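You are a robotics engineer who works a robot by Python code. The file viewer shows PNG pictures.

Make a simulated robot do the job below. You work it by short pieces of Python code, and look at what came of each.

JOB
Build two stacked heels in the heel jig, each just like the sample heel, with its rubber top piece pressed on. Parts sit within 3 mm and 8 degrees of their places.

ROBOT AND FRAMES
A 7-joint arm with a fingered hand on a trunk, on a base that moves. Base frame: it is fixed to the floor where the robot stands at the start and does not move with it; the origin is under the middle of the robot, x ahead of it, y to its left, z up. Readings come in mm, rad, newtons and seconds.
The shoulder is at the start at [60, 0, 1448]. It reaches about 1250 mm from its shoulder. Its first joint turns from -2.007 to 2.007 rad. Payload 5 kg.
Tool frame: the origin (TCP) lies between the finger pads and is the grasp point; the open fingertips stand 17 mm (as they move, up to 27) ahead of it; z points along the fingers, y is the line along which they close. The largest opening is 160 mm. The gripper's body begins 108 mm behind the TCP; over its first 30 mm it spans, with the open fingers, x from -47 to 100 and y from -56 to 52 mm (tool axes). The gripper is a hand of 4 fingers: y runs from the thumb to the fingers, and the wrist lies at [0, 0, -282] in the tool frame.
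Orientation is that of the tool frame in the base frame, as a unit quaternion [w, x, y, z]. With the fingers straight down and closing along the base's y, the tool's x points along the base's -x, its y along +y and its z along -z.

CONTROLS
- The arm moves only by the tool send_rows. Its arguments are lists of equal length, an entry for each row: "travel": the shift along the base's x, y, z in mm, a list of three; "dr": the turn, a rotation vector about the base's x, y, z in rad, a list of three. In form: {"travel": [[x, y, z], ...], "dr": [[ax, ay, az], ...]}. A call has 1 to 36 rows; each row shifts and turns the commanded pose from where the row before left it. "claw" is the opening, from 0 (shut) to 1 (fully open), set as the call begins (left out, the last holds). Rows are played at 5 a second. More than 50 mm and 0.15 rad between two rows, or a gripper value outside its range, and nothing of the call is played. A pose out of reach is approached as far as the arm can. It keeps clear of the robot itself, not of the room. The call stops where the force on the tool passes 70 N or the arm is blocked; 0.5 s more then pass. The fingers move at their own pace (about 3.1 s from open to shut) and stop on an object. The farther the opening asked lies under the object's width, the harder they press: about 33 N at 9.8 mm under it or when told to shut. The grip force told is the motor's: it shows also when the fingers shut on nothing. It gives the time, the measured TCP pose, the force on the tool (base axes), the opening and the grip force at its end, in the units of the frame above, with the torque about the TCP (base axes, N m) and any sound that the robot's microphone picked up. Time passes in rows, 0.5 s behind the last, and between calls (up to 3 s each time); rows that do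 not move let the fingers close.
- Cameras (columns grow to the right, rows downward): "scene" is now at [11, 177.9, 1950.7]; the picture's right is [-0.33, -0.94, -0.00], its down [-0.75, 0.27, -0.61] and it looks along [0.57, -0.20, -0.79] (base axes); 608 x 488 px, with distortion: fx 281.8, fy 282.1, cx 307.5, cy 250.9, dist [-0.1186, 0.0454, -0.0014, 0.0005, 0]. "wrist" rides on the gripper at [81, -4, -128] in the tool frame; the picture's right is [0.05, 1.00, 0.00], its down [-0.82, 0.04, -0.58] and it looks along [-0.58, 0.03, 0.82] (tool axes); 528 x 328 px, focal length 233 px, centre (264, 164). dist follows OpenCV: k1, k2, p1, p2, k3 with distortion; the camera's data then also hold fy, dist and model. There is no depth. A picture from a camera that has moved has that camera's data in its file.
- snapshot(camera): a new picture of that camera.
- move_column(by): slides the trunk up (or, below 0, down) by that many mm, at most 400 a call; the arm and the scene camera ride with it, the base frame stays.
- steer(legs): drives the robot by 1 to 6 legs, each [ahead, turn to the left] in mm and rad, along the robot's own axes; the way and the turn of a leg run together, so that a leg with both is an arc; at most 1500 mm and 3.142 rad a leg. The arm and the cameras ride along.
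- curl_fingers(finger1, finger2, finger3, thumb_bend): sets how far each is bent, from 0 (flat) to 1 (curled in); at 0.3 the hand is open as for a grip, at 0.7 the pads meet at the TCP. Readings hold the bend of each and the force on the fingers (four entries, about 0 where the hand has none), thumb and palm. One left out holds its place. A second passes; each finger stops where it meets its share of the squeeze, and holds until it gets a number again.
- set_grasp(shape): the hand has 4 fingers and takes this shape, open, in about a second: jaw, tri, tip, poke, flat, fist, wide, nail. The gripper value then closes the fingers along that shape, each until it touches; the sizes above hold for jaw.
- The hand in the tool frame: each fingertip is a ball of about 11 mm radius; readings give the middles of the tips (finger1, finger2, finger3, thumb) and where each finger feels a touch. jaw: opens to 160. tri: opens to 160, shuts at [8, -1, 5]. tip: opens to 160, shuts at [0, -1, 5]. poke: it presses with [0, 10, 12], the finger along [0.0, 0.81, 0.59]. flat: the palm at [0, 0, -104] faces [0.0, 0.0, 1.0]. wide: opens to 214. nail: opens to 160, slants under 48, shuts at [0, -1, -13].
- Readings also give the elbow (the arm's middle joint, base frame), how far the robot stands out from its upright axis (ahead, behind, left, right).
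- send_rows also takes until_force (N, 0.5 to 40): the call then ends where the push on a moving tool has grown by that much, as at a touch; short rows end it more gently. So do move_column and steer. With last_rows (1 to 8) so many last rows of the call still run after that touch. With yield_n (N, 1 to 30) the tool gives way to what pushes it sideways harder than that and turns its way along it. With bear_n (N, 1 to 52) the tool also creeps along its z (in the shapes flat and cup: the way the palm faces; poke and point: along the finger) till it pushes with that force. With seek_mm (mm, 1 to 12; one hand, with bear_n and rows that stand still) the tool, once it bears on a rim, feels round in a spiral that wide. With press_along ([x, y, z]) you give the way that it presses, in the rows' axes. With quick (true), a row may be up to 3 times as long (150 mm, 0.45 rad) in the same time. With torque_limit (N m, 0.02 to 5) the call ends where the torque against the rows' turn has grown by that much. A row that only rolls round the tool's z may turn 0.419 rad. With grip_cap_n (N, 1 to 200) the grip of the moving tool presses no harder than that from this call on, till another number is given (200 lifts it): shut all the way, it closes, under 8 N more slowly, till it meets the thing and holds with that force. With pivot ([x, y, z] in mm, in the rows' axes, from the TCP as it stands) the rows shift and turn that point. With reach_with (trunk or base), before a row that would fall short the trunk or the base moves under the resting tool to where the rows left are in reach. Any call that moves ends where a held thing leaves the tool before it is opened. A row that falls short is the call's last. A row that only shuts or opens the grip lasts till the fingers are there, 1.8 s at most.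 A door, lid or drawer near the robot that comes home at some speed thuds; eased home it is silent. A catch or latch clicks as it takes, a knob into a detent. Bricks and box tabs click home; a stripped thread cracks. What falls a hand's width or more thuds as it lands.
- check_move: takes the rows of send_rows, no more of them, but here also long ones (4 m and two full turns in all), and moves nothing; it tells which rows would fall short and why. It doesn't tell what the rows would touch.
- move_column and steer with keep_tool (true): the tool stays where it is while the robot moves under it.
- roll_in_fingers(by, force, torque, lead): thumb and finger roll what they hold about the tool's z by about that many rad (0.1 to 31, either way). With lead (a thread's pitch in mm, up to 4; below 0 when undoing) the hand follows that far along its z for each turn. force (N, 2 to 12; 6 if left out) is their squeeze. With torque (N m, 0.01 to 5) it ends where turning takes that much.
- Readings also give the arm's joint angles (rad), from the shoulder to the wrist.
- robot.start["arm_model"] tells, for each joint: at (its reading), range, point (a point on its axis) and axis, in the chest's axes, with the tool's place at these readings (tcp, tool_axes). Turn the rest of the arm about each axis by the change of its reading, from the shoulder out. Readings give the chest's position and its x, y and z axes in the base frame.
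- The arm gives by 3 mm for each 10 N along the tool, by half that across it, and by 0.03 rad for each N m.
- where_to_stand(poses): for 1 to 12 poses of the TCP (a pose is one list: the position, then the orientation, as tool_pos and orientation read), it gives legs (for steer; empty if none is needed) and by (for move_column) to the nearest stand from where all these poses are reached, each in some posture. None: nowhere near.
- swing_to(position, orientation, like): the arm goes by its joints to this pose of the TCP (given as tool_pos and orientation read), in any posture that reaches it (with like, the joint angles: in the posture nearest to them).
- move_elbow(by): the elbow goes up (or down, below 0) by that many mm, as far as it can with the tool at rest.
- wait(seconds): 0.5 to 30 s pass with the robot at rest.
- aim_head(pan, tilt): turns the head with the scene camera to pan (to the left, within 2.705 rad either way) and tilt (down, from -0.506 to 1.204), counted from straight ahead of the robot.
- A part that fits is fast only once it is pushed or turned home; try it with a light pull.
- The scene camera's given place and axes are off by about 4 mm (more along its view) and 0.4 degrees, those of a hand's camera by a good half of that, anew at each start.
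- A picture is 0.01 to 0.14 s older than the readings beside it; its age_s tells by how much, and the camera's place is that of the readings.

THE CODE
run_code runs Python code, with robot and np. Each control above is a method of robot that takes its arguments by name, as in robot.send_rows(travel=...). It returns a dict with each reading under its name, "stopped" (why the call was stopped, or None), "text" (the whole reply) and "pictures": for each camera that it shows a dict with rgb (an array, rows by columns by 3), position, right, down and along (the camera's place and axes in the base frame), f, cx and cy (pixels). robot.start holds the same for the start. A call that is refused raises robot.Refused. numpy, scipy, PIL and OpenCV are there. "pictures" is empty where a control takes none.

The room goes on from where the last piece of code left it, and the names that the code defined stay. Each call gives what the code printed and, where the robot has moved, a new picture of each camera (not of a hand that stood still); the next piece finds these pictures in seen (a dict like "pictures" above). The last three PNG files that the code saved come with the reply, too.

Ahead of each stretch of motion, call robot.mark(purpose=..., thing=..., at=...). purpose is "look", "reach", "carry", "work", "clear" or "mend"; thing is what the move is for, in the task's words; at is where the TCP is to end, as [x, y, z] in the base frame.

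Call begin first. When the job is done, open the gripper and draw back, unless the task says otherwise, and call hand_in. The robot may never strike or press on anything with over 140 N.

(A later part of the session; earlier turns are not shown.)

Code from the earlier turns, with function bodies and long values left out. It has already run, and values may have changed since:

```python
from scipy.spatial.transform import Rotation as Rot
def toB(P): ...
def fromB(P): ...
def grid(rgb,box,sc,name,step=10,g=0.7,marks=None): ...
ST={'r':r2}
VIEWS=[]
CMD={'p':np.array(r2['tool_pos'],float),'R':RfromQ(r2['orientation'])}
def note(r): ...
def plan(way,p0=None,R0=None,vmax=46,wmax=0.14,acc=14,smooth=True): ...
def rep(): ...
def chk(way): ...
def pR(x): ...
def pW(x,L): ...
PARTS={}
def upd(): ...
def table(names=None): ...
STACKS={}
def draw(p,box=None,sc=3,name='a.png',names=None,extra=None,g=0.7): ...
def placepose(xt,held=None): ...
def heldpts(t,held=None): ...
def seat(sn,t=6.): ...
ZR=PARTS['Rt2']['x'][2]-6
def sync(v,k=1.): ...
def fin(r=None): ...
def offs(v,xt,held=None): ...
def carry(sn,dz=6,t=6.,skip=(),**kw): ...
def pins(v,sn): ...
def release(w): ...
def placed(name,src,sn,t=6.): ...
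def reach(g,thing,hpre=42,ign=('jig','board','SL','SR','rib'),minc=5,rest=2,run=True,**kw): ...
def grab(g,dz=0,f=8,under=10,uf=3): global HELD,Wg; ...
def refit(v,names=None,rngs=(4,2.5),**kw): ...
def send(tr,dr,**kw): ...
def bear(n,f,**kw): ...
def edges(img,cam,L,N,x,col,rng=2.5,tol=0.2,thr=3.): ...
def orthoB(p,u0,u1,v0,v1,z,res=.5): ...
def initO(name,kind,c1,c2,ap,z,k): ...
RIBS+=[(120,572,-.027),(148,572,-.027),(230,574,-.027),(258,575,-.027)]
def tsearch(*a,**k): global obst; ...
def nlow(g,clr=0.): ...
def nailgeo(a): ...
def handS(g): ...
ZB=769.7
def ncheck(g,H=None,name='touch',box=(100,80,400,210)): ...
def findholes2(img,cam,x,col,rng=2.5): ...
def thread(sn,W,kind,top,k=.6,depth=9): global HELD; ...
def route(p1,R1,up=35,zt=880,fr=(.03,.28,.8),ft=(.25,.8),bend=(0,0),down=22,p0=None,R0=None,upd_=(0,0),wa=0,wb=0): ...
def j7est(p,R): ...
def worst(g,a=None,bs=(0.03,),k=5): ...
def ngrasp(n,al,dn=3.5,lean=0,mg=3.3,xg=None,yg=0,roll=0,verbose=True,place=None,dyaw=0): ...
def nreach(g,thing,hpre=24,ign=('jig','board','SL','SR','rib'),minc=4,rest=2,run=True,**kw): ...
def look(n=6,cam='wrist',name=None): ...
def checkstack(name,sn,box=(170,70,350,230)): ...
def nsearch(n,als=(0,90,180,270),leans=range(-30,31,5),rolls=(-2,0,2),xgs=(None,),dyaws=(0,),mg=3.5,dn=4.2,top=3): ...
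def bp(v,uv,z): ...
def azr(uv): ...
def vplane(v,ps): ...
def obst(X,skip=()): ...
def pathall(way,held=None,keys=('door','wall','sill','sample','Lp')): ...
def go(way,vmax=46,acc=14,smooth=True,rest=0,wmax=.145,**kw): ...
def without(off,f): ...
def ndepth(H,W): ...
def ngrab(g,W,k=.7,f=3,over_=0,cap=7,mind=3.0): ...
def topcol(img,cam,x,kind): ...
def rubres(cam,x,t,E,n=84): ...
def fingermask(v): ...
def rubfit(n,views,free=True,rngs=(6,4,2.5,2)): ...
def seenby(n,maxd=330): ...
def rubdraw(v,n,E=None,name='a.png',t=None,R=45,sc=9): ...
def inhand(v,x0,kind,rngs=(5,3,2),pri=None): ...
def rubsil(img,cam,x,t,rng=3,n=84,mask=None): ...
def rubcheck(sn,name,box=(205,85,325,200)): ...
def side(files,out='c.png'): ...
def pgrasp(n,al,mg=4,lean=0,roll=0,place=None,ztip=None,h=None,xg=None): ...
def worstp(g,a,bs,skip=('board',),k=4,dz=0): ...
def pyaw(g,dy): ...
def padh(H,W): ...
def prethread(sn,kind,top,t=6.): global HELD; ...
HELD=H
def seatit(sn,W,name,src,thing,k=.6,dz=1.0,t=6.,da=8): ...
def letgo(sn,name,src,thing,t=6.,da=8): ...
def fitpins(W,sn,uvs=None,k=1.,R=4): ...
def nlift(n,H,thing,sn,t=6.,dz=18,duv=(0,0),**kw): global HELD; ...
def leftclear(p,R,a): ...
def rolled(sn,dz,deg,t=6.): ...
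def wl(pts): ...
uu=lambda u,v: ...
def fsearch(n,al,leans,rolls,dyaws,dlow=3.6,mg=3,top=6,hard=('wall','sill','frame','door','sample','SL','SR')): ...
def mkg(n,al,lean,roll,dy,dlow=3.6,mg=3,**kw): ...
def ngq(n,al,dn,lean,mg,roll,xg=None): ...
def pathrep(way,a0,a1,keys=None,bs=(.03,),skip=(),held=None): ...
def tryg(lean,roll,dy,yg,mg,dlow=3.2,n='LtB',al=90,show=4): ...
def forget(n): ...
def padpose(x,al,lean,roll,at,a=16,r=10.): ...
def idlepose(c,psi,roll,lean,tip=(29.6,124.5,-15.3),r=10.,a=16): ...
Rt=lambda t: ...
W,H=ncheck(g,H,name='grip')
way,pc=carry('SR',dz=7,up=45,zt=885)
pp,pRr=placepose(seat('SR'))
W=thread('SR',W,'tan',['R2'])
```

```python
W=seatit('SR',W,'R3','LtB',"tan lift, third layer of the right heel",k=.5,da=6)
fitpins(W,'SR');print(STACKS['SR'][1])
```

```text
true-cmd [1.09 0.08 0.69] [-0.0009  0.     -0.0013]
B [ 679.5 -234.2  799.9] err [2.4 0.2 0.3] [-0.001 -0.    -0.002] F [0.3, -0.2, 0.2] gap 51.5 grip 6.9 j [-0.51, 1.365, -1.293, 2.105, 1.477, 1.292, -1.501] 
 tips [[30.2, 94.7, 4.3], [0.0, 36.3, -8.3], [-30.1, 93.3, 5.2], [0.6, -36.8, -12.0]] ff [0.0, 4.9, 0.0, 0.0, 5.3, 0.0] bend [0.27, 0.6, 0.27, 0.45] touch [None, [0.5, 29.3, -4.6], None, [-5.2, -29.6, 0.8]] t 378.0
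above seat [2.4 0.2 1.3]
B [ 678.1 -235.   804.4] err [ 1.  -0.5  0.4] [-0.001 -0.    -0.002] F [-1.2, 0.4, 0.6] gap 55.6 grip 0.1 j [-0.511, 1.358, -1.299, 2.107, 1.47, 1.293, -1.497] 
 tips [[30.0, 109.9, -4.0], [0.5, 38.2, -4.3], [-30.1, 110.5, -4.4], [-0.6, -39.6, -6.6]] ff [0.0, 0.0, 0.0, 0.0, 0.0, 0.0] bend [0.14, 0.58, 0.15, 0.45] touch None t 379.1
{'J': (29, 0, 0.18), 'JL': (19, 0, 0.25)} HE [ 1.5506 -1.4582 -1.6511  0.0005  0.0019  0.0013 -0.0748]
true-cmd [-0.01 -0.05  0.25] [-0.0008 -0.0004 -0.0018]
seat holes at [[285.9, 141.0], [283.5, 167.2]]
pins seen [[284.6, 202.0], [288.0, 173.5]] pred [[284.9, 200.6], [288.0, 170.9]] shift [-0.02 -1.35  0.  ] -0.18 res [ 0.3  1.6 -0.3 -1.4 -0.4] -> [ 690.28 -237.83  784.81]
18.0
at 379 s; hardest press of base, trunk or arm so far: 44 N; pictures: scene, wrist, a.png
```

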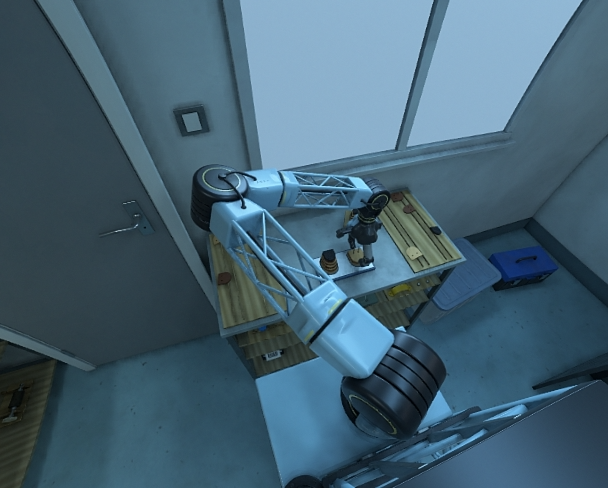

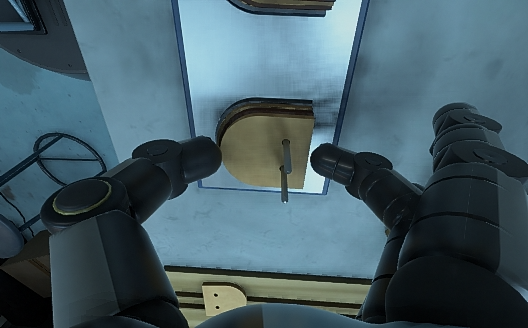

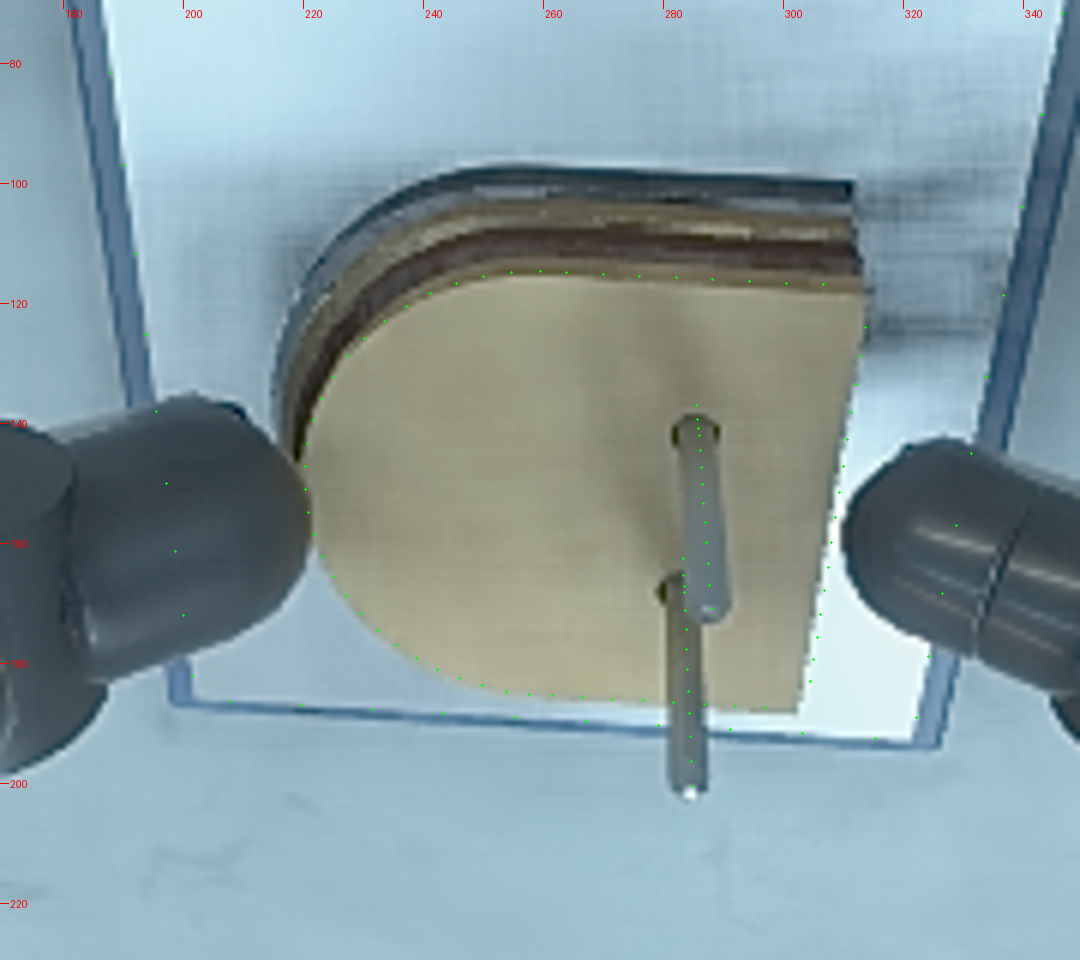

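```python
fitpins(W,'SR',uvs=[[284.3,200.2],[288.0,171.2]])
def tryg(lean,roll,dy,yg,mg,dlow=3.2,n='LtB',al=90,show=4,bs=(0.03,),xg=None):
    g=mkg(n,al,lean,roll,dy,dlow=dlow,mg=mg,xg=xg);g['p']=g['p']+pR(PARTS[n]['x']).apply([0,yg,0]);g=nlow(g)
    fc,tc,fn,tn=nailgeo(g['ao']);x=PARTS[n]['x'];o=[];T=lambda q:pR(x).inv().apply(g['p']+g['R'].apply(q)-x[:3]).round(1).tolist()
    print('lean',lean,'roll',roll,'dy',dy,'yg',yg,'ao %.1f'%g['ao'],'B',toB(g['p']).round(1),'j7 %.2f'%j7est(g['p'],g['R'])[0])
    print('  finger nail',T([-6,*fn]),T([6,*fn]),'pad',T([0,*fc]),'\n  thumb nail',T([-8,*tn]),T([8,*tn]),'pad',T([0,*tc]));worst(g,k=show,bs=bs);return g
for a_ in [(33,0,0,-5,2.3),(38,0,0,-5,2.3),(42,0,0,-5,2.3)]:tryg(*a_,n='Rb6',al=270,show=12)
```

```text
pins seen [[284.3, 200.2], [288.0, 171.2]] pred [[284.7, 202.5], [287.9, 173.1]] shift [-0.16  1.37  0.  ] -0.28 res [ 0.5  1.3 -0.5 -1.1 -0.6] -> [ 690.12 -236.46  784.81]
lean 33 roll 0 dy 0 yg -5 ao 50.9 B [ 943.5 -579.3  779.6] j7 0.92
  finger nail [-43.3, -1.6, -5.6] [-43.3, -11.6, 0.9] pad [-48.6, -1.1, 6.1] 
  thumb nail [17.8, 0.3, -6.4] [17.8, -13.1, 2.3] pad [25.0, 0.3, 8.3]
    (-12.1, 'sill', 54, [81.0, -4.0, -135.0, 28.0], [939.0, -547.0, 934.0])
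    (-2.3, 'rib', 17, [0.0, -59.0, -24.0, 17.0], [940.0, -516.0, 789.0])
    (0.0, 'board', 5, [-6.0, -31.0, -0.0, 1.0], [943.0, -548.0, 771.0])
    (0.8, 'board', 15, [0.0, -38.0, -12.0, 12.0], [943.0, -540.0, 783.0])
    (1.6, 'frame', 54, [81.0, -4.0, -135.0, 28.0], [939.0, -547.0, 934.0])
    (1.7, 'board', 16, [0.0, -48.0, -18.0, 14.0], [941.0, -528.0, 786.0])
    (3.0, 'rib', 18, [0.0, -64.0, -36.0, 18.0], [934.0, -509.0, 798.0])
    (5.5, 'rib', 3, [-5.0, 32.0, 0.0, 1.0], [935.0, -610.0, 782.0])
    (15.2, 'sill', 55, [55.0, -4.0, -140.0, 25.0], [915.0, -545.0, 923.0])
    (30.8, 'frame', 55, [55.0, -4.0, -140.0, 25.0], [915.0, -545.0, 923.0])
    (32.2, 'sill', 46, [25.0, -32.0, -125.0, 25.0], [902.0, -520.0, 889.0])
    (37.9, 'wall', 54, [81.0, -4.0, -135.0, 28.0], [939.0, -547.0, 934.0])
lean 38 roll 0 dy 0 yg -5 ao 50.9 B [ 943.7 -579.3  780. ] j7 0.88
  finger nail [-43.3, -2.1, -5.6] [-43.3, -11.5, 1.8] pad [-48.7, -0.6, 6.1] 
  thumb nail [17.7, -0.2, -6.5] [17.7, -12.9, 3.4] pad [25.0, 1.0, 8.1]
    (-3.0, 'rib', 17, [0.0, -59.0, -24.0, 17.0], [938.0, -516.0, 788.0])
    (0.0, 'board', 5, [-6.0, -31.0, -0.0, 1.0], [943.0, -548.0, 771.0])
    (0.6, 'board', 15, [0.0, -38.0, -12.0, 12.0], [942.0, -540.0, 783.0])
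    (1.3, 'board', 16, [0.0, -48.0, -18.0, 14.0], [940.0, -528.0, 785.0])
    (1.4, 'sill', 54, [81.0, -4.0, -135.0, 28.0], [925.0, -545.0, 933.0])
    (1.6, 'rib', 18, [0.0, -64.0, -36.0, 18.0], [932.0, -509.0, 796.0])
    (5.5, 'rib', 3, [-5.0, 32.0, 0.0, 1.0], [935.0, -610.0, 782.0])
    (15.0, 'frame', 54, [81.0, -4.0, -135.0, 28.0], [925.0, -545.0, 933.0])
    (27.7, 'sill', 55, [55.0, -4.0, -140.0, 25.0], [902.0, -544.0, 920.0])
    (34.8, 'Rb5', 39, [-30.0, 67.0, -79.0, 16.0], [862.0, -626.0, 833.0])
    (36.8, 'Rb5', 40, [-30.0, 56.0, -91.0, 16.0], [856.0, -612.0, 840.0])
    (37.8, 'Rb5', 38, [-30.0, 78.0, -66.0, 15.0], [868.0, -639.0, 825.0])
lean 42 roll 0 dy 0 yg -5 ao 50.9 B [ 943.8 -579.3  780.4] j7 0.84
  finger nail [-43.4, -2.5, -5.5] [-43.4, -11.4, 2.5] pad [-48.7, -0.2, 6.0] 
  thumb nail [17.7, -0.7, -6.6] [17.7, -12.6, 4.1] pad [24.9, 1.6, 7.9]
    (-3.6, 'rib', 17, [0.0, -59.0, -24.0, 17.0], [937.0, -516.0, 787.0])
    (0.0, 'board', 5, [-6.0, -31.0, -0.0, 1.0], [944.0, -549.0, 771.0])
    (0.3, 'rib', 18, [0.0, -64.0, -36.0, 18.0], [930.0, -509.0, 795.0])
    (0.4, 'board', 15, [0.0, -38.0, -12.0, 12.0], [942.0, -540.0, 783.0])
    (0.6, 'board', 17, [0.0, -59.0, -24.0, 17.0], [937.0, -516.0, 787.0])
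    (5.6, 'rib', 3, [-5.0, 32.0, 0.0, 1.0], [935.0, -610.0, 782.0])
    (12.0, 'sill', 54, [81.0, -4.0, -135.0, 28.0], [915.0, -544.0, 931.0])
    (25.8, 'frame', 54, [81.0, -4.0, -135.0, 28.0], [915.0, -544.0, 931.0])
    (30.7, 'Rb5', 39, [-30.0, 67.0, -79.0, 16.0], [859.0, -626.0, 828.0])
    (31.5, 'Rb5', 40, [-30.0, 56.0, -91.0, 16.0], [853.0, -612.0, 835.0])
    (35.1, 'Rb5', 38, [-30.0, 78.0, -66.0, 15.0], [866.0, -640.0, 821.0])
    (37.5, 'sill', 55, [55.0, -4.0, -140.0, 25.0], [892.0, -543.0, 917.0])
at 379 s; hardest press of base, trunk or arm so far: 44 N; pictures: none, as the robot has not moved
```

```python
for a_ in [(-15,-6,0,0,2.3),(-20,-6,0,0,2.3),(-20,-9,0,0,2.3),(-20,-4,0,0,2.3)]:tryg(*a_,n='Rb6',al=90,show=12)
S=look(8,cam='scene',name='s_now2');grid(S['rgb'],(340,170,470,290),9,'a.png',step=10,g=.6)
print([v['name'] for v in VIEWS if 'obs' in v and 'Rb6' in v['obs']])
```

```text
lean -15 roll -6 dy 0 yg 0 ao 50.9 B [ 938.  -578.8  774.5] j7 -2.11
  finger nail [18.0, -6.5, -2.7] [18.3, 5.0, -5.8] pad [22.4, 1.9, 6.0] 
  thumb nail [-42.8, -8.4, -8.2] [-42.4, 7.1, -12.3] pad [-51.1, 2.5, 0.9]
    (-9.8, 'board', 24, [30.0, 124.0, -13.0, 10.0], [925.0, -452.0, 770.0])
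    (-0.5, 'rib', 15, [0.0, -38.0, -12.0, 12.0], [929.0, -615.0, 789.0])
    (-0.2, 'sill', 44, [-25.0, 32.0, -125.0, 25.0], [933.0, -538.0, 899.0])
    (0.0, 'board', 2, [5.0, 32.0, 0.0, 1.0], [938.0, -547.0, 771.0])
    (1.0, 'board', 6, [0.0, 36.0, -9.0, 10.0], [941.0, -542.0, 781.0])
    (2.5, 'rib', 5, [-6.0, -31.0, -0.0, 1.0], [939.0, -611.0, 779.0])
    (3.3, 'rib', 4, [6.0, -31.0, -0.0, 1.0], [927.0, -609.0, 775.0])
    (6.1, 'sill', 42, [-25.0, -32.0, -125.0, 25.0], [923.0, -601.0, 903.0])
    (6.9, 'sill', 45, [-25.0, 32.0, -160.0, 25.0], [923.0, -534.0, 933.0])
    (14.9, 'wall', 25, [-30.0, 124.0, -13.0, 10.0], [982.0, -460.0, 787.0])
    (18.6, 'wall', 34, [-30.0, 113.0, -26.0, 12.0], [977.0, -469.0, 801.0])
    (20.5, 'frame', 45, [-25.0, 32.0, -160.0, 25.0], [923.0, -534.0, 933.0])
lean -20 roll -6 dy 0 yg 0 ao 50.9 B [ 938.2 -578.9  774.9] j7 -2.13
  finger nail [17.8, -6.6, -1.8] [18.3, 4.6, -5.9] pad [22.4, 2.5, 6.2] 
  thumb nail [-43.0, -8.4, -7.1] [-42.4, 6.7, -12.5] pad [-51.1, 3.4, 0.9]
    (-12.2, 'board', 24, [30.0, 124.0, -13.0, 10.0], [925.0, -452.0, 768.0])
    (-0.5, 'rib', 15, [0.0, -38.0, -12.0, 12.0], [928.0, -615.0, 789.0])
    (-0.4, 'board', 26, [30.0, 113.0, -26.0, 12.0], [918.0, -461.0, 781.0])
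    (0.0, 'board', 2, [5.0, 32.0, 0.0, 1.0], [938.0, -547.0, 771.0])
    (3.1, 'rib', 5, [-6.0, -31.0, -0.0, 1.0], [939.0, -611.0, 779.0])
    (3.2, 'rib', 4, [6.0, -31.0, -0.0, 1.0], [927.0, -609.0, 775.0])
    (10.2, 'sill', 44, [-25.0, 32.0, -125.0, 25.0], [922.0, -536.0, 898.0])
    (16.6, 'wall', 25, [-30.0, 124.0, -13.0, 10.0], [980.0, -459.0, 790.0])
    (16.8, 'sill', 42, [-25.0, -32.0, -125.0, 25.0], [912.0, -599.0, 902.0])
    (19.1, 'sill', 41, [-30.0, 45.0, -104.0, 17.0], [936.0, -526.0, 880.0])
    (21.4, 'wall', 34, [-30.0, 113.0, -26.0, 12.0], [974.0, -468.0, 803.0])
    (25.7, 'wall', 35, [-30.0, 102.0, -38.0, 13.0], [968.0, -477.0, 815.0])
lean -20 roll -9 dy 0 yg 0 ao 50.9 B [ 938.2 -579.   773.2] j7 -2.13
  finger nail [17.7, -6.6, -1.8] [18.3, 4.6, -5.9] pad [21.8, 2.5, 6.3] 
  thumb nail [-42.7, -8.4, -10.3] [-41.9, 6.7, -15.7] pad [-51.3, 3.4, -2.8]
    (-7.4, 'board', 24, [30.0, 124.0, -13.0, 10.0], [925.0, -452.0, 773.0])
    (-4.1, 'rib', 15, [0.0, -38.0, -12.0, 12.0], [928.0, -616.0, 785.0])
    (0.0, 'board', 2, [5.0, 32.0, 0.0, 1.0], [938.0, -547.0, 771.0])
    (0.7, 'board', 4, [6.0, -31.0, -0.0, 1.0], [927.0, -609.0, 771.0])
    (1.6, 'rib', 5, [-6.0, -31.0, -0.0, 1.0], [939.0, -611.0, 776.0])
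    (1.8, 'rib', 16, [0.0, -48.0, -18.0, 14.0], [924.0, -626.0, 791.0])
    (10.9, 'sill', 44, [-25.0, 32.0, -125.0, 25.0], [921.0, -543.0, 898.0])
    (16.9, 'wall', 25, [-30.0, 124.0, -13.0, 10.0], [980.0, -460.0, 795.0])
    (18.3, 'sill', 42, [-25.0, -32.0, -125.0, 25.0], [911.0, -606.0, 899.0])
    (18.7, 'sill', 41, [-30.0, 45.0, -104.0, 17.0], [935.0, -532.0, 880.0])
    (21.8, 'wall', 34, [-30.0, 113.0, -26.0, 12.0], [973.0, -470.0, 807.0])
    (26.1, 'wall', 35, [-30.0, 102.0, -38.0, 13.0], [967.0, -480.0, 818.0])
lean -20 roll -4 dy 0 yg 0 ao 50.9 B [ 938.2 -578.8  775.9] j7 -2.14
  finger nail [17.9, -6.6, -1.7] [18.2, 4.6, -5.8] pad [22.7, 2.5, 6.0] 
  thumb nail [-43.1, -8.4, -4.9] [-42.7, 6.7, -10.4] pad [-50.9, 3.4, 3.4]
    (-15.4, 'board', 24, [30.0, 124.0, -13.0, 10.0], [925.0, -452.0, 765.0])
    (-3.2, 'board', 26, [30.0, 113.0, -26.0, 12.0], [918.0, -461.0, 778.0])
    (0.0, 'board', 2, [5.0, 32.0, 0.0, 1.0], [938.0, -547.0, 771.0])
    (1.9, 'rib', 15, [0.0, -38.0, -12.0, 12.0], [928.0, -614.0, 791.0])
    (1.9, 'rib', 27, [30.0, 102.0, -38.0, 13.0], [913.0, -470.0, 790.0])
    (3.3, 'rib', 4, [6.0, -31.0, -0.0, 1.0], [927.0, -609.0, 777.0])
    (9.8, 'sill', 44, [-25.0, 32.0, -125.0, 25.0], [923.0, -532.0, 898.0])
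    (16.0, 'sill', 42, [-25.0, -32.0, -125.0, 25.0], [913.0, -595.0, 904.0])
    (16.4, 'wall', 25, [-30.0, 124.0, -13.0, 10.0], [980.0, -459.0, 787.0])
    (19.5, 'sill', 41, [-30.0, 45.0, -104.0, 17.0], [937.0, -523.0, 879.0])
    (21.2, 'wall', 34, [-30.0, 113.0, -26.0, 12.0], [974.0, -467.0, 800.0])
    (25.5, 'wall', 35, [-30.0, 102.0, -38.0, 13.0], [968.0, -476.0, 812.0])
['W0', 'W2', 'W3', 'W4', 'W5', 'W6', 'W8', 'preRb4', 'gripRb4', 'upRb4']
at 379 s; hardest press of base, trunk or arm so far: 44 N; pictures: a.png
```

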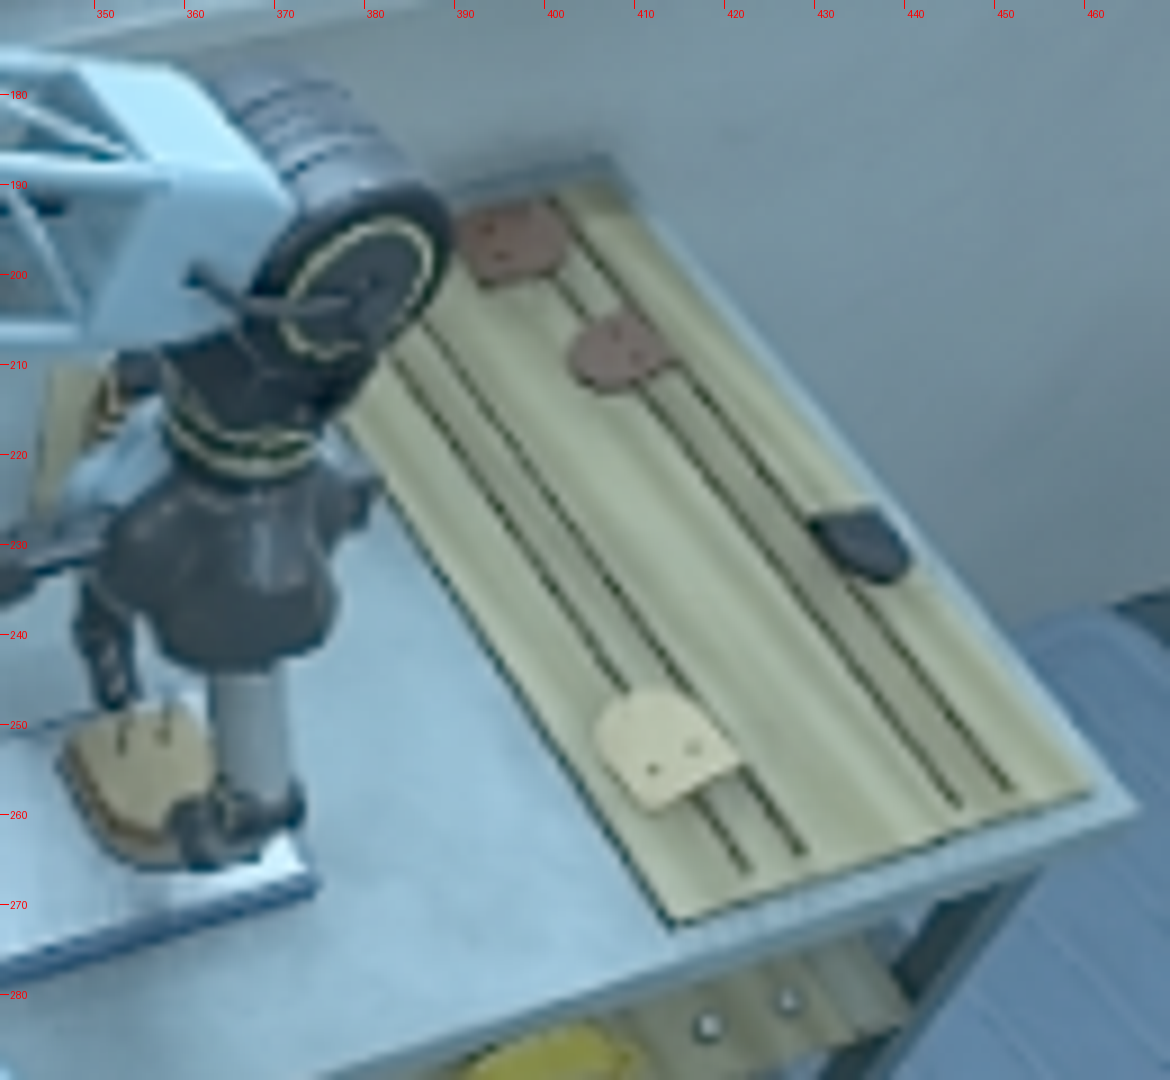

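```python
print(RIBS,ZB,ZR)
x0=PARTS['Rb6']['x'].copy()
xh=x0.copy();xh[:3]+=fromB([-41,-7,.3]);xh[5]=np.radians(12);PARTS['Rb6']['x']=xh
for a_ in [(24,2,0,-3,2.3),(27,2,0,-3,2.3),(27,2,8,-3,2.3)]:tryg(*a_,n='Rb6',al=270,show=8)
PARTS['Rb6']['x']=x0
c=pW(x0,np.array([-11.,0,0]));gd=idlepose(c,55,8,-4,a=26);print(toB(c),toB(gd['p']));worst(gd,k=7);g2=dict(gd);g2['p']=gd['p']+fromB([-43,-7,0]);worst(g2,k=7)
way=route(gd['p']+[0,0,9],gd['R'],up=52,zt=880,down=22,bend=(-25,0));pathrep(way,55,26);chk(way+[(g2['p'],g2['R'])]);print(len(plan(way)[0]))
```

```text
[(-605.3, 556, -0.027), (-577.5, 556, -0.027), (-496, 558, -0.027), (-468.2, 559, -0.027), (114.2, 580, -0.027), (142.2, 580, -0.027), (222.7, 582, -0.027), (251, 584, -0.027)] 769.7 776.6151685317767
lean 24 roll 2 dy 0 yg -3 ao 50.9 B [ 900.3 -586.2  778.8] j7 0.94
  finger nail [-43.1, 1.3, -7.4] [-43.3, -9.7, -2.6] pad [-48.9, -0.1, 4.0] 
  thumb nail [17.9, 3.3, -5.8] [17.7, -11.3, 0.7] pad [24.7, 1.0, 9.0]
    (0.0, 'board', 5, [-6.0, -31.0, -0.0, 1.0], [899.0, -555.0, 771.0])
    (0.8, 'board', 15, [0.0, -38.0, -12.0, 12.0], [901.0, -547.0, 783.0])
    (2.2, 'board', 16, [0.0, -48.0, -18.0, 14.0], [900.0, -535.0, 786.0])
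    (3.9, 'rib', 17, [0.0, -59.0, -24.0, 17.0], [900.0, -523.0, 790.0])
    (4.3, 'rib', 3, [-5.0, 32.0, 0.0, 1.0], [891.0, -617.0, 782.0])
    (6.0, 'rib', 0, [0.0, 31.0, 1.0, 1.0], [896.0, -616.0, 784.0])
    (6.5, 'sill', 54, [81.0, -4.0, -135.0, 28.0], [920.0, -557.0, 932.0])
    (17.7, 'Rb5', 6, [0.0, 36.0, -9.0, 10.0], [891.0, -619.0, 794.0])
lean 27 roll 2 dy 0 yg -3 ao 50.9 B [ 900.4 -586.2  779.1] j7 0.91
  finger nail [-43.2, 1.0, -7.4] [-43.3, -9.7, -2.0] pad [-48.9, 0.2, 4.1] 
  thumb nail [17.8, 3.0, -5.8] [17.6, -11.3, 1.4] pad [24.6, 1.4, 9.0]
    (0.0, 'board', 5, [-6.0, -31.0, -0.0, 1.0], [899.0, -555.0, 771.0])
    (0.9, 'board', 15, [0.0, -38.0, -12.0, 12.0], [901.0, -547.0, 783.0])
    (2.1, 'board', 16, [0.0, -48.0, -18.0, 14.0], [900.0, -535.0, 786.0])
    (3.7, 'rib', 17, [0.0, -59.0, -24.0, 17.0], [899.0, -523.0, 789.0])
    (4.4, 'rib', 3, [-5.0, 32.0, 0.0, 1.0], [891.0, -617.0, 782.0])
    (5.8, 'rib', 18, [0.0, -64.0, -36.0, 18.0], [894.0, -516.0, 799.0])
    (14.5, 'sill', 54, [81.0, -4.0, -135.0, 28.0], [912.0, -556.0, 933.0])
    (17.4, 'Rb5', 6, [0.0, 36.0, -9.0, 10.0], [891.0, -619.0, 794.0])
lean 27 roll 2 dy 8 yg -3 ao 50.9 B [ 900. -586.  779.] j7 0.76
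  finger nail [-43.4, -2.9, -7.5] [-42.1, -13.5, -2.1] pad [-49.0, -4.5, 4.0] 
  thumb nail [16.7, 7.5, -5.9] [18.4, -6.6, 1.3] pad [23.6, 7.0, 8.9]
    (0.0, 'board', 5, [-6.0, -31.0, -0.0, 1.0], [895.0, -555.0, 771.0])
    (0.8, 'board', 15, [0.0, -38.0, -12.0, 12.0], [895.0, -547.0, 783.0])
    (2.1, 'board', 16, [0.0, -48.0, -18.0, 14.0], [893.0, -535.0, 786.0])
    (4.4, 'rib', 17, [0.0, -59.0, -24.0, 17.0], [890.0, -524.0, 790.0])
    (4.5, 'rib', 3, [-5.0, 32.0, 0.0, 1.0], [895.0, -617.0, 782.0])
    (6.2, 'rib', 0, [0.0, 31.0, 1.0, 1.0], [900.0, -616.0, 784.0])
    (14.7, 'sill', 54, [81.0, -4.0, -135.0, 28.0], [912.0, -554.0, 933.0])
    (21.6, 'Rb5', 6, [0.0, 36.0, -9.0, 10.0], [895.0, -620.0, 794.0])
[ 937.60772854 -576.2951606   780.98329008] [ 817.5625191  -529.58840602  795.24084423]
    (-2.8, 'Rb6', 24, [30.0, 124.0, -13.0, 10.0], [937.0, -575.0, 789.0])
    (5.4, 'rib', 24, [30.0, 124.0, -13.0, 10.0], [937.0, -575.0, 789.0])
    (7.5, 'rib', 25, [-30.0, 124.0, -13.0, 10.0], [903.0, -625.0, 793.0])
    (8.4, 'board', 24, [30.0, 124.0, -13.0, 10.0], [937.0, -575.0, 789.0])
    (11.4, 'Rb6', 26, [30.0, 113.0, -26.0, 12.0], [930.0, -570.0, 803.0])
    (12.6, 'board', 25, [-30.0, 124.0, -13.0, 10.0], [903.0, -625.0, 793.0])
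    (19.2, 'rib', 34, [-30.0, 113.0, -26.0, 12.0], [896.0, -619.0, 807.0])
    (1.7, 'rib', 24, [30.0, 124.0, -13.0, 10.0], [894.0, -582.0, 789.0])
    (8.4, 'board', 24, [30.0, 124.0, -13.0, 10.0], [894.0, -582.0, 789.0])
    (8.5, 'Rb6', 24, [30.0, 124.0, -13.0, 10.0], [894.0, -582.0, 789.0])
    (12.4, 'rib', 25, [-30.0, 124.0, -13.0, 10.0], [860.0, -632.0, 793.0])
    (12.6, 'board', 25, [-30.0, 124.0, -13.0, 10.0], [860.0, -632.0, 793.0])
    (15.4, 'Rb5', 24, [30.0, 124.0, -13.0, 10.0], [894.0, -582.0, 789.0])
    (16.1, 'rib', 26, [30.0, 113.0, -26.0, 12.0], [887.0, -577.0, 803.0])
roll -0.39 (j5+j7 now -0.03) -> -0.06 turn -32 res [-8.  3. -0.]
[('SR', (-1.3, 0.0, 6)), ('Rb6', (6.1, 1.0, 24)), ('rib', (13.0, 1.0, 24)), ('board', (17.4, 1.0, 24)), ('jig', (17.7, 0.0, 3)), ('Rb5', (19.1, 1.0, 3)), ('sample', (21.3, 0.36, 24)), ('sill', (38.1, 0.91, 29))]
every row is in reach
fingertips at the last pose, as now bent (base frame): [[1000.0, -327.0, 782.0], [925.0, -331.0, 795.0], [981.0, -383.0, 786.0], [851.0, -304.0, 808.0]]
12
at 379 s; hardest press of base, trunk or arm so far: 44 N; pictures: scene, wrist
```

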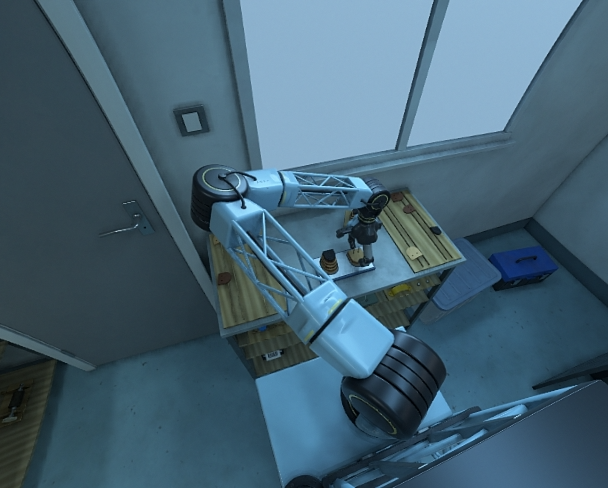

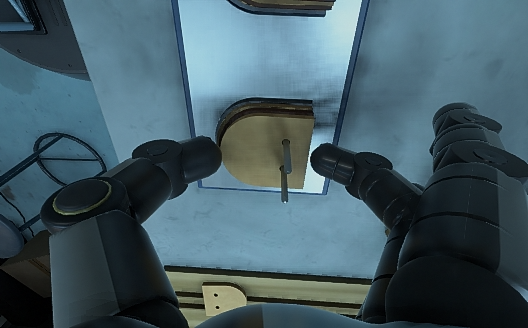

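```python
gd=idlepose(c,55,12,-4,a=55.6);worst(gd,k=6);g2=dict(gd);g2['p']=gd['p']+fromB([-43,-7,0]);worst(g2,k=6)
way=route(gd['p']+[0,0,12],gd['R'],up=56,zt=888,down=22,bend=(-28,0));res=pathrep(way,55.6,55.6,bs=(.03,.14));chk(way+[(g2['p'],g2['R'])])
assert min(v[0] for k,v in res.items() if v[1]>.02 and k!='Rb6')>6
robot.mark(purpose="reach",thing="brown lift, fourth layer of the right heel",at=gd['p'].tolist())
r=go(way,vmax=38,acc=10,rest=1);fin()
W=look(6,name='dragR0');refit(W,names=['Rb5','Rb6'],rngs=(4,2.5));table(['Rb5','Rb6']);sync(W,0);draw(W,None,2.4,'a.png',g=.55)
```

```text
(-2.7, 'Rb6', 24, [30.0, 124.0, -13.0, 10.0], [937.0, -575.0, 789.0])
    (5.5, 'rib', 24, [30.0, 124.0, -13.0, 10.0], [937.0, -575.0, 789.0])
    (7.6, 'rib', 25, [-30.0, 124.0, -13.0, 10.0], [903.0, -625.0, 793.0])
    (8.5, 'board', 24, [30.0, 124.0, -13.0, 10.0], [937.0, -575.0, 789.0])
    (12.0, 'Rb6', 26, [30.0, 113.0, -26.0, 12.0], [931.0, -570.0, 804.0])
    (12.6, 'board', 25, [-30.0, 124.0, -13.0, 10.0], [903.0, -625.0, 793.0])
    (1.8, 'rib', 24, [30.0, 124.0, -13.0, 10.0], [894.0, -582.0, 789.0])
    (8.5, 'board', 24, [30.0, 124.0, -13.0, 10.0], [894.0, -582.0, 789.0])
    (8.6, 'Rb6', 24, [30.0, 124.0, -13.0, 10.0], [894.0, -582.0, 789.0])
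    (12.5, 'rib', 25, [-30.0, 124.0, -13.0, 10.0], [860.0, -632.0, 793.0])
    (12.6, 'board', 25, [-30.0, 124.0, -13.0, 10.0], [860.0, -632.0, 793.0])
    (15.4, 'Rb5', 24, [30.0, 124.0, -13.0, 10.0], [894.0, -582.0, 789.0])
roll -0.39 (j5+j7 now -0.03) -> -0.07 turn -31 res [-9.  7. -0.]
[('SR', (0.0, 0.0, 6)), ('Rb6', (2.8, 1.0, 26)), ('rib', (9.8, 1.0, 27)), ('board', (12.7, 1.0, 26)), ('Rb5', (16.0, 1.0, 27)), ('jig', (17.2, 0.0, 3)), ('sample', (20.7, 0.39, 26)), ('frame', (28.4, 0.96, 71)), ('sill', (33.1, 0.93, 32))]
every row is in reach
fingertips at the last pose, as now bent (base frame): [[1000.0, -326.0, 783.0], [925.0, -331.0, 801.0], [980.0, -383.0, 787.0], [853.0, -305.0, 819.0]]
B [ 817.9 -530.6  816.9] err [-0.2 -0.7  0.9] [0.    0.001 0.004] F [-0.3, -0.2, -1.1] gap 57.0 grip 0.0 j [0.138, 1.534, -1.382, 1.098, 1.271, 1.553, -0.614] 
 tips [[30.0, 125.1, -14.4], [0.5, 38.2, -4.3], [-30.0, 124.5, -14.1], [0.6, -41.4, -6.3]] ff [0.1, 0.1, 0.0, 0.1, 0.1, 0.0] bend [0.01, 0.58, 0.02, 0.42] touch None t 382.6
{'Rb5': (66, 1, 1.06), 'Rb6': (45, 1, 0.93)} HE [ 1.5559 -1.4507 -1.6514  0.0005  0.0019  0.0013 -0.0648]
Rb5  [ 846.9 -587.4  784. ] yaw -86.5 tilt rx,ry [ -1.3 -15.7] wld [43.1 46.2 16.1] sd [0.21 0.06] [0.1 0.1]
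Rb6  [ 939.3 -565.6  779.1] yaw 81.2 tilt rx,ry [-1.3  9.8] wld [51.4 56.4 16. ] sd [0.25 0.12] [0.2 0.2]
true-cmd [ 1.12 -2.03  2.04] [-0.0008  0.0021  0.0116]
at 383 s; hardest press of base, trunk or arm so far: 44 N; pictures: scene, wrist, a.png
```

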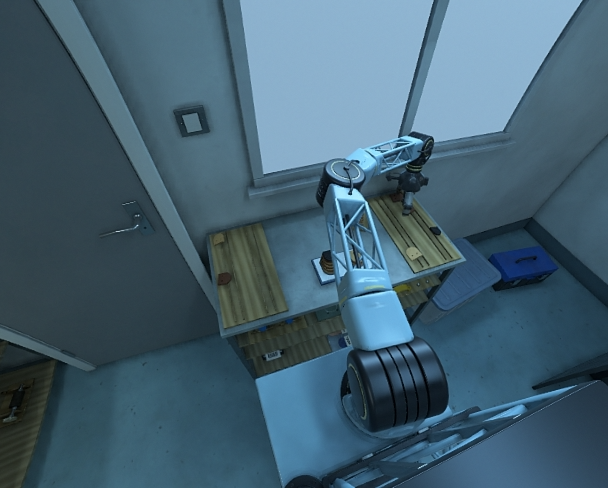

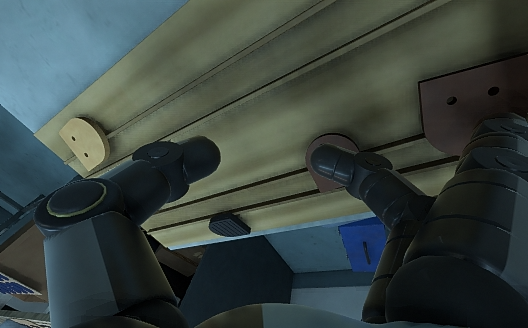

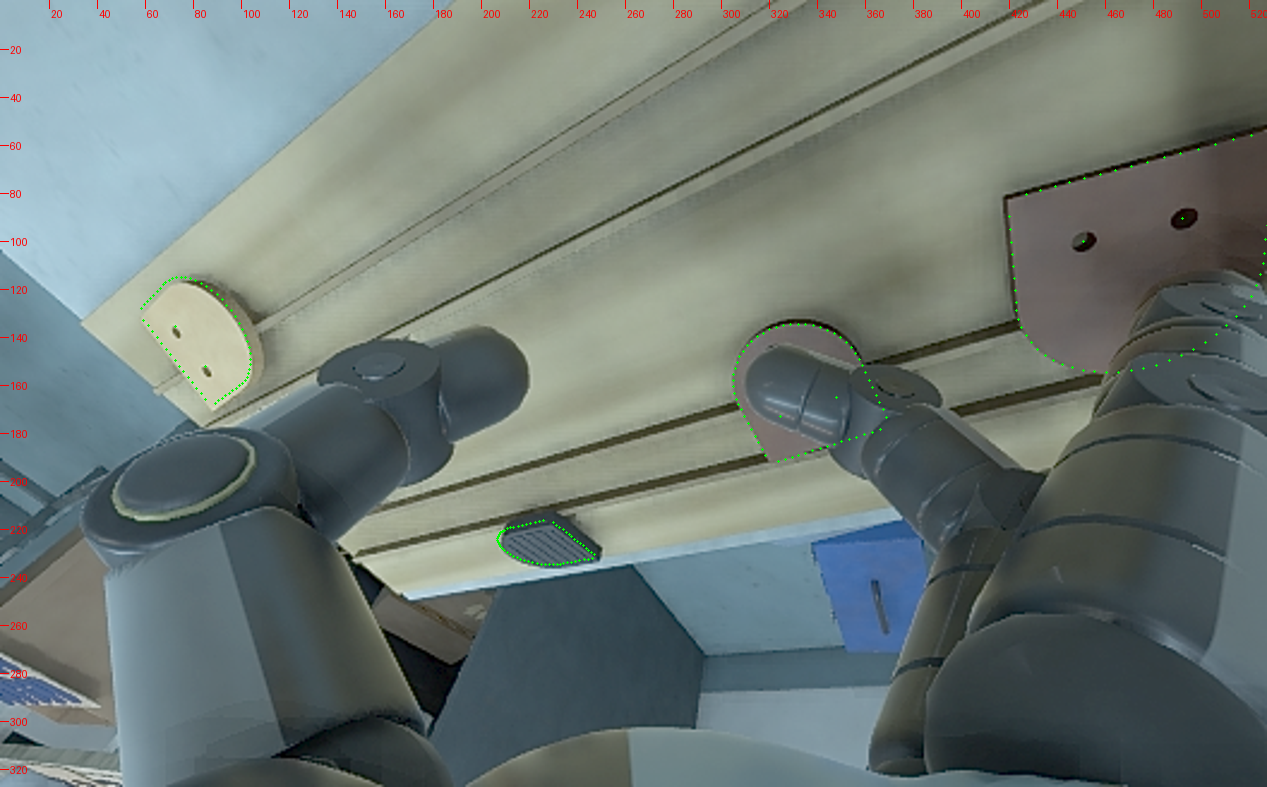

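```python
gd=idlepose(c,55,12,-4,tip=ST['r']['fingertips'][0],a=56);sync(W,.5)
r=go([(gd['p']-[0,0,3],gd['R'])],vmax=4,acc=3,until_force=1.8);fin()
assert r['touch'] and r['touch'][0] and not any(r['touch'][1:])
robot.mark(purpose="work",thing="brown lift, fourth layer of the right heel (draw it out from under the sill)",at=(CMD['p']+fromB([-44,-6,0])).tolist())
ds=[fromB([-q,-q*.135,0]) for q in(1,3,6,8,9,8,6,3,0)]
r=note(robot.send_rows(travel=[d.tolist() for d in ds],dr=[[0,0,0]]*len(ds),bear_n=2.8,press_along=[0,0,-1]));CMD['p']=np.r_[(CMD['p']+sum(ds))[:2],r['tool_pos'][2]];rep();fin();print(r['stopped'])
forget('Rb6');xh=x0.copy();xh[:3]+=fromB([-41,-6,.3]);xh[5]=np.radians(11.8);PARTS['Rb6']['x']=xh
W=look(6,name='dragR1');upd();draw(W,(300,0,528,220),5,'a.png',g=.55)
```

```text
true-cmd [ 1.12 -2.03  2.04] [-0.0008  0.0021  0.0116]
STOPPED stopped in row 5: the force on the tool changed by as much as was asked; the commanded pose now lies on the row's line, as far along as the tool got
B [ 819.8 -530.   803.8] err [ 2.1  0.1 -0.1] [-0.001 -0.001 -0.001] F [0.1, 0.7, 1.4] gap 57.0 grip 0.2 j [0.138, 1.543, -1.367, 1.098, 1.276, 1.532, -0.606] 
 tips [[30.0, 125.1, -14.4], [0.5, 38.2, -4.3], [-30.0, 124.5, -14.1], [0.6, -41.4, -6.3]] ff [1.3, 0.1, 0.0, 0.1, 0.1, 0.0] bend [0.01, 0.58, 0.02, 0.42] touch [[30.1, 127.1, -5.7], None, None, None] t 384.5
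B [ 774.3 -536.3  802.2] err [ 0.6 -0.2  0. ] [-0.002 -0.014 -0.002] F [0.0, 0.3, 3.9] gap 57.0 grip 0.1 j [0.113, 1.518, -1.346, 1.243, 1.267, 1.478, -0.716] 
 tips [[30.0, 125.1, -14.4], [0.5, 38.2, -4.3], [-30.0, 124.5, -14.1], [0.6, -41.4, -6.3]] ff [3.7, 0.0, 0.0, 0.0, 0.1, 0.0] bend [0.01, 0.58, 0.02, 0.42] touch [[29.8, 127.8, -7.3], None, None, None] t 386.8
None
at 387 s; hardest press of base, trunk or arm so far: 44 N; pictures: scene, wrist, a.png
```

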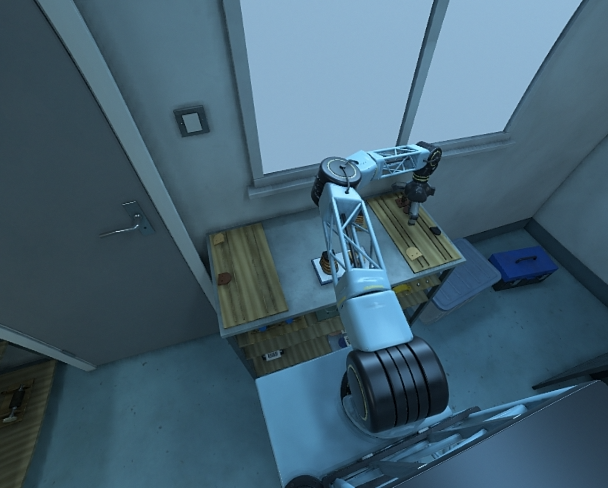

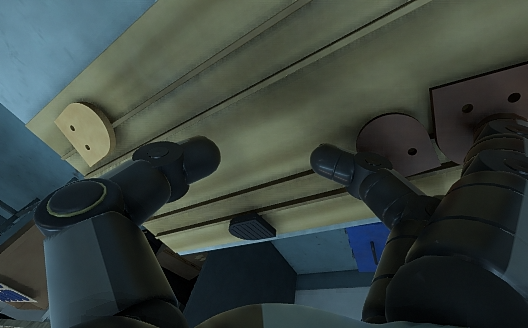

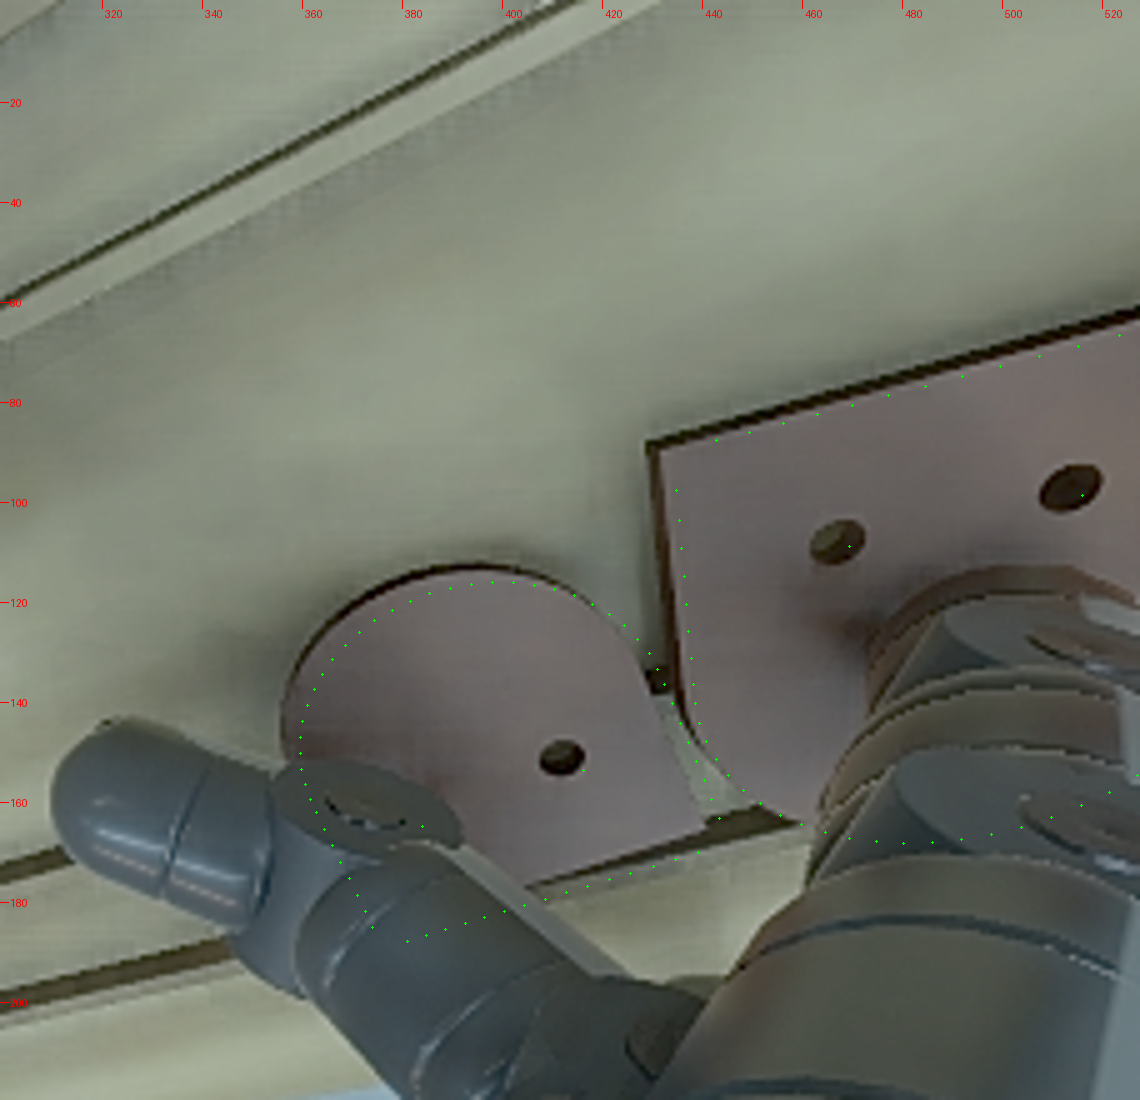

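```python
refit(W,names=['Rb5','Rb6'],rngs=(6,4,2.5));table(['Rb5','Rb6']);sync(W,0)
xh=PARTS['Rb6']['x'].copy();forget('Rb6')
g=tryg(27,2,0,-3,2.3,n='Rb6',al=270,show=8)
R0=CMD['R'];rv=(g['R']*R0.inv()).as_rotvec();Rt=lambda t:Rot.from_rotvec(rv*t)*R0
pre=g['p']+fromB([-8,0,22])
way=[(CMD['p']+fromB([3,0,24]),Rt(.05)),(fromB([825,-562,830]),Rt(.62)),(pre+fromB([-14,2,14]),Rt(.98)),(pre,g['R'])]
res=pathrep(way,57,g['ao']);chk(way+[(g['p'],g['R'])])
```

```text
{'Rb5': (49, 1, 0.84), 'Rb6': (37, 2, 0.74)} HE [ 1.6058 -1.4329 -1.6517  0.0005  0.0018  0.0014  0.0409]
Rb5  [ 846.9 -587.4  783.9] yaw -86.5 tilt rx,ry [ -1.3 -15.7] wld [43.1 46.2 16. ] sd [0.21 0.06] [0.1 0.1]
Rb6  [ 898.8 -571.8  781.6] yaw 81.8 tilt rx,ry [-0.9 11.7] wld [51.4 56.5 16. ] sd [0.75 0.14] [0.8 1. ]
true-cmd [ 2.6  -1.37  0.41] [-0.0018 -0.016  -0.0026]
lean 27 roll 2 dy 0 yg -3 ao 50.9 B [ 900.9 -585.4  779. ] j7 0.91
  finger nail [-42.7, 1.1, -9.6] [-42.9, -9.6, -4.2] pad [-48.5, 0.3, 1.9] 
  thumb nail [18.4, 3.0, -8.1] [18.1, -11.2, -0.8] pad [25.1, 1.5, 6.8]
    (0.0, 'board', 5, [-6.0, -32.0, -0.0, 1.0], [900.0, -554.0, 771.0])
    (0.9, 'board', 15, [0.0, -38.0, -12.0, 12.0], [901.0, -546.0, 783.0])
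    (2.2, 'board', 16, [0.0, -48.0, -18.0, 14.0], [900.0, -534.0, 786.0])
    (3.2, 'rib', 17, [0.0, -59.0, -24.0, 17.0], [899.0, -523.0, 790.0])
    (4.1, 'rib', 3, [-5.0, 32.0, 0.0, 1.0], [892.0, -616.0, 782.0])
    (5.9, 'rib', 18, [0.0, -64.0, -36.0, 18.0], [894.0, -515.0, 799.0])
    (12.9, 'sill', 54, [81.0, -4.0, -135.0, 28.0], [914.0, -556.0, 933.0])
    (17.9, 'Rb5', 6, [0.0, 36.0, -9.0, 10.0], [892.0, -618.0, 793.0])
[('Rb6', (-7.3, 0.0, 24)), ('rib', (0.3, 0.0, 24)), ('board', (6.7, 0.0, 24)), ('Rb5', (13.9, 0.0, 24)), ('sill', (21.2, 1.0, 54)), ('frame', (33.9, 1.0, 54))]
every row is in reach
fingertips at the last pose, as now bent (base frame): [[1055.0, -447.0, 826.0], [1024.0, -370.0, 788.0], [1003.0, -457.0, 798.0], [1014.0, -291.0, 776.0]]
at 387 s; hardest press of base, trunk or arm so far: 44 N; pictures: scene, wrist
```

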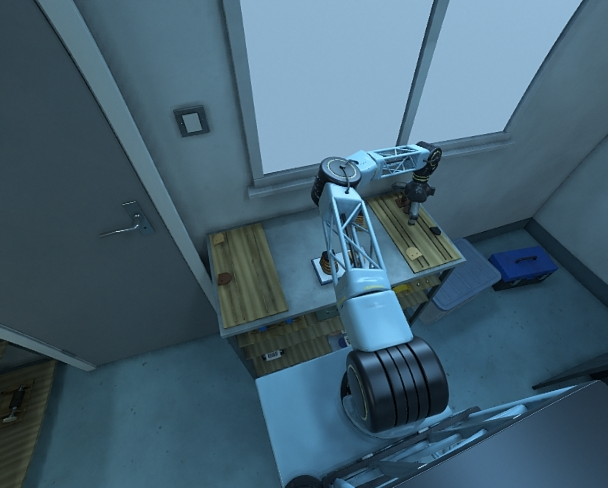

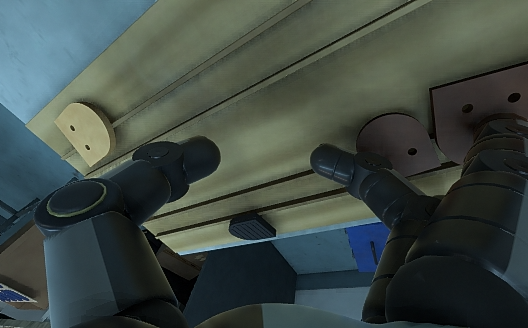

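```python
xh[2]=779.7;PARTS['Rb6']['x']=xh
robot.mark(purpose="reach",thing="brown lift, fourth layer of the right heel",at=g['p'].tolist())
r=go(way,vmax=20,acc=6,wmax=.125,claw=g['ao']/160,rest=2);fin()
W=look(8,name='preRb6');refit(W,names=['Rb5','Rb6'],rngs=(6,4,2.5));table(['Rb5','Rb6']);sync(W,0);draw(W,None,2.4,'a.png',g=.55)
```

```text
B [ 892.6 -585.4  799.3] err [-0.3  0.  -1.7] [ 0.002 -0.002 -0.001] F [0.3, 0.3, 0.3] gap 50.2 grip 0.1 j [0.065, 1.438, -1.199, 1.473, 1.918, 1.0, -0.049] 
 tips [[30.2, 121.6, -13.0], [-0.5, 36.7, -10.1], [-30.2, 124.7, -14.5], [0.3, -37.6, -12.3]] ff [0.1, 0.1, 0.0, 0.0, 0.0, 0.0] bend [0.03, 0.61, 0.01, 0.45] touch None t 390.4
{'Rb5': (84, 2, 0.89), 'Rb6': (73, 2, 0.99)} HE [ 1.6275 -1.4271 -1.6507  0.0005  0.0018  0.0014  0.0683]
Rb5  [ 846.9 -587.3  783.9] yaw -86.4 tilt rx,ry [ -1.3 -15.6] wld [43.1 46.2 16.1] sd [0.21 0.06] [0.1 0.1]
Rb6  [ 897.4 -571.7  778.9] yaw 81.8 tilt rx,ry [ 1.7 14.1] wld [51.5 56.4 16. ] sd [0.69 0.13] [2. 2.]
true-cmd [ 2.39 -2.4  -1.7 ] [ 0.0003 -0.0031 -0.0046]
at 390 s; hardest press of base, trunk or arm so far: 44 N; pictures: scene, wrist, a.png
```

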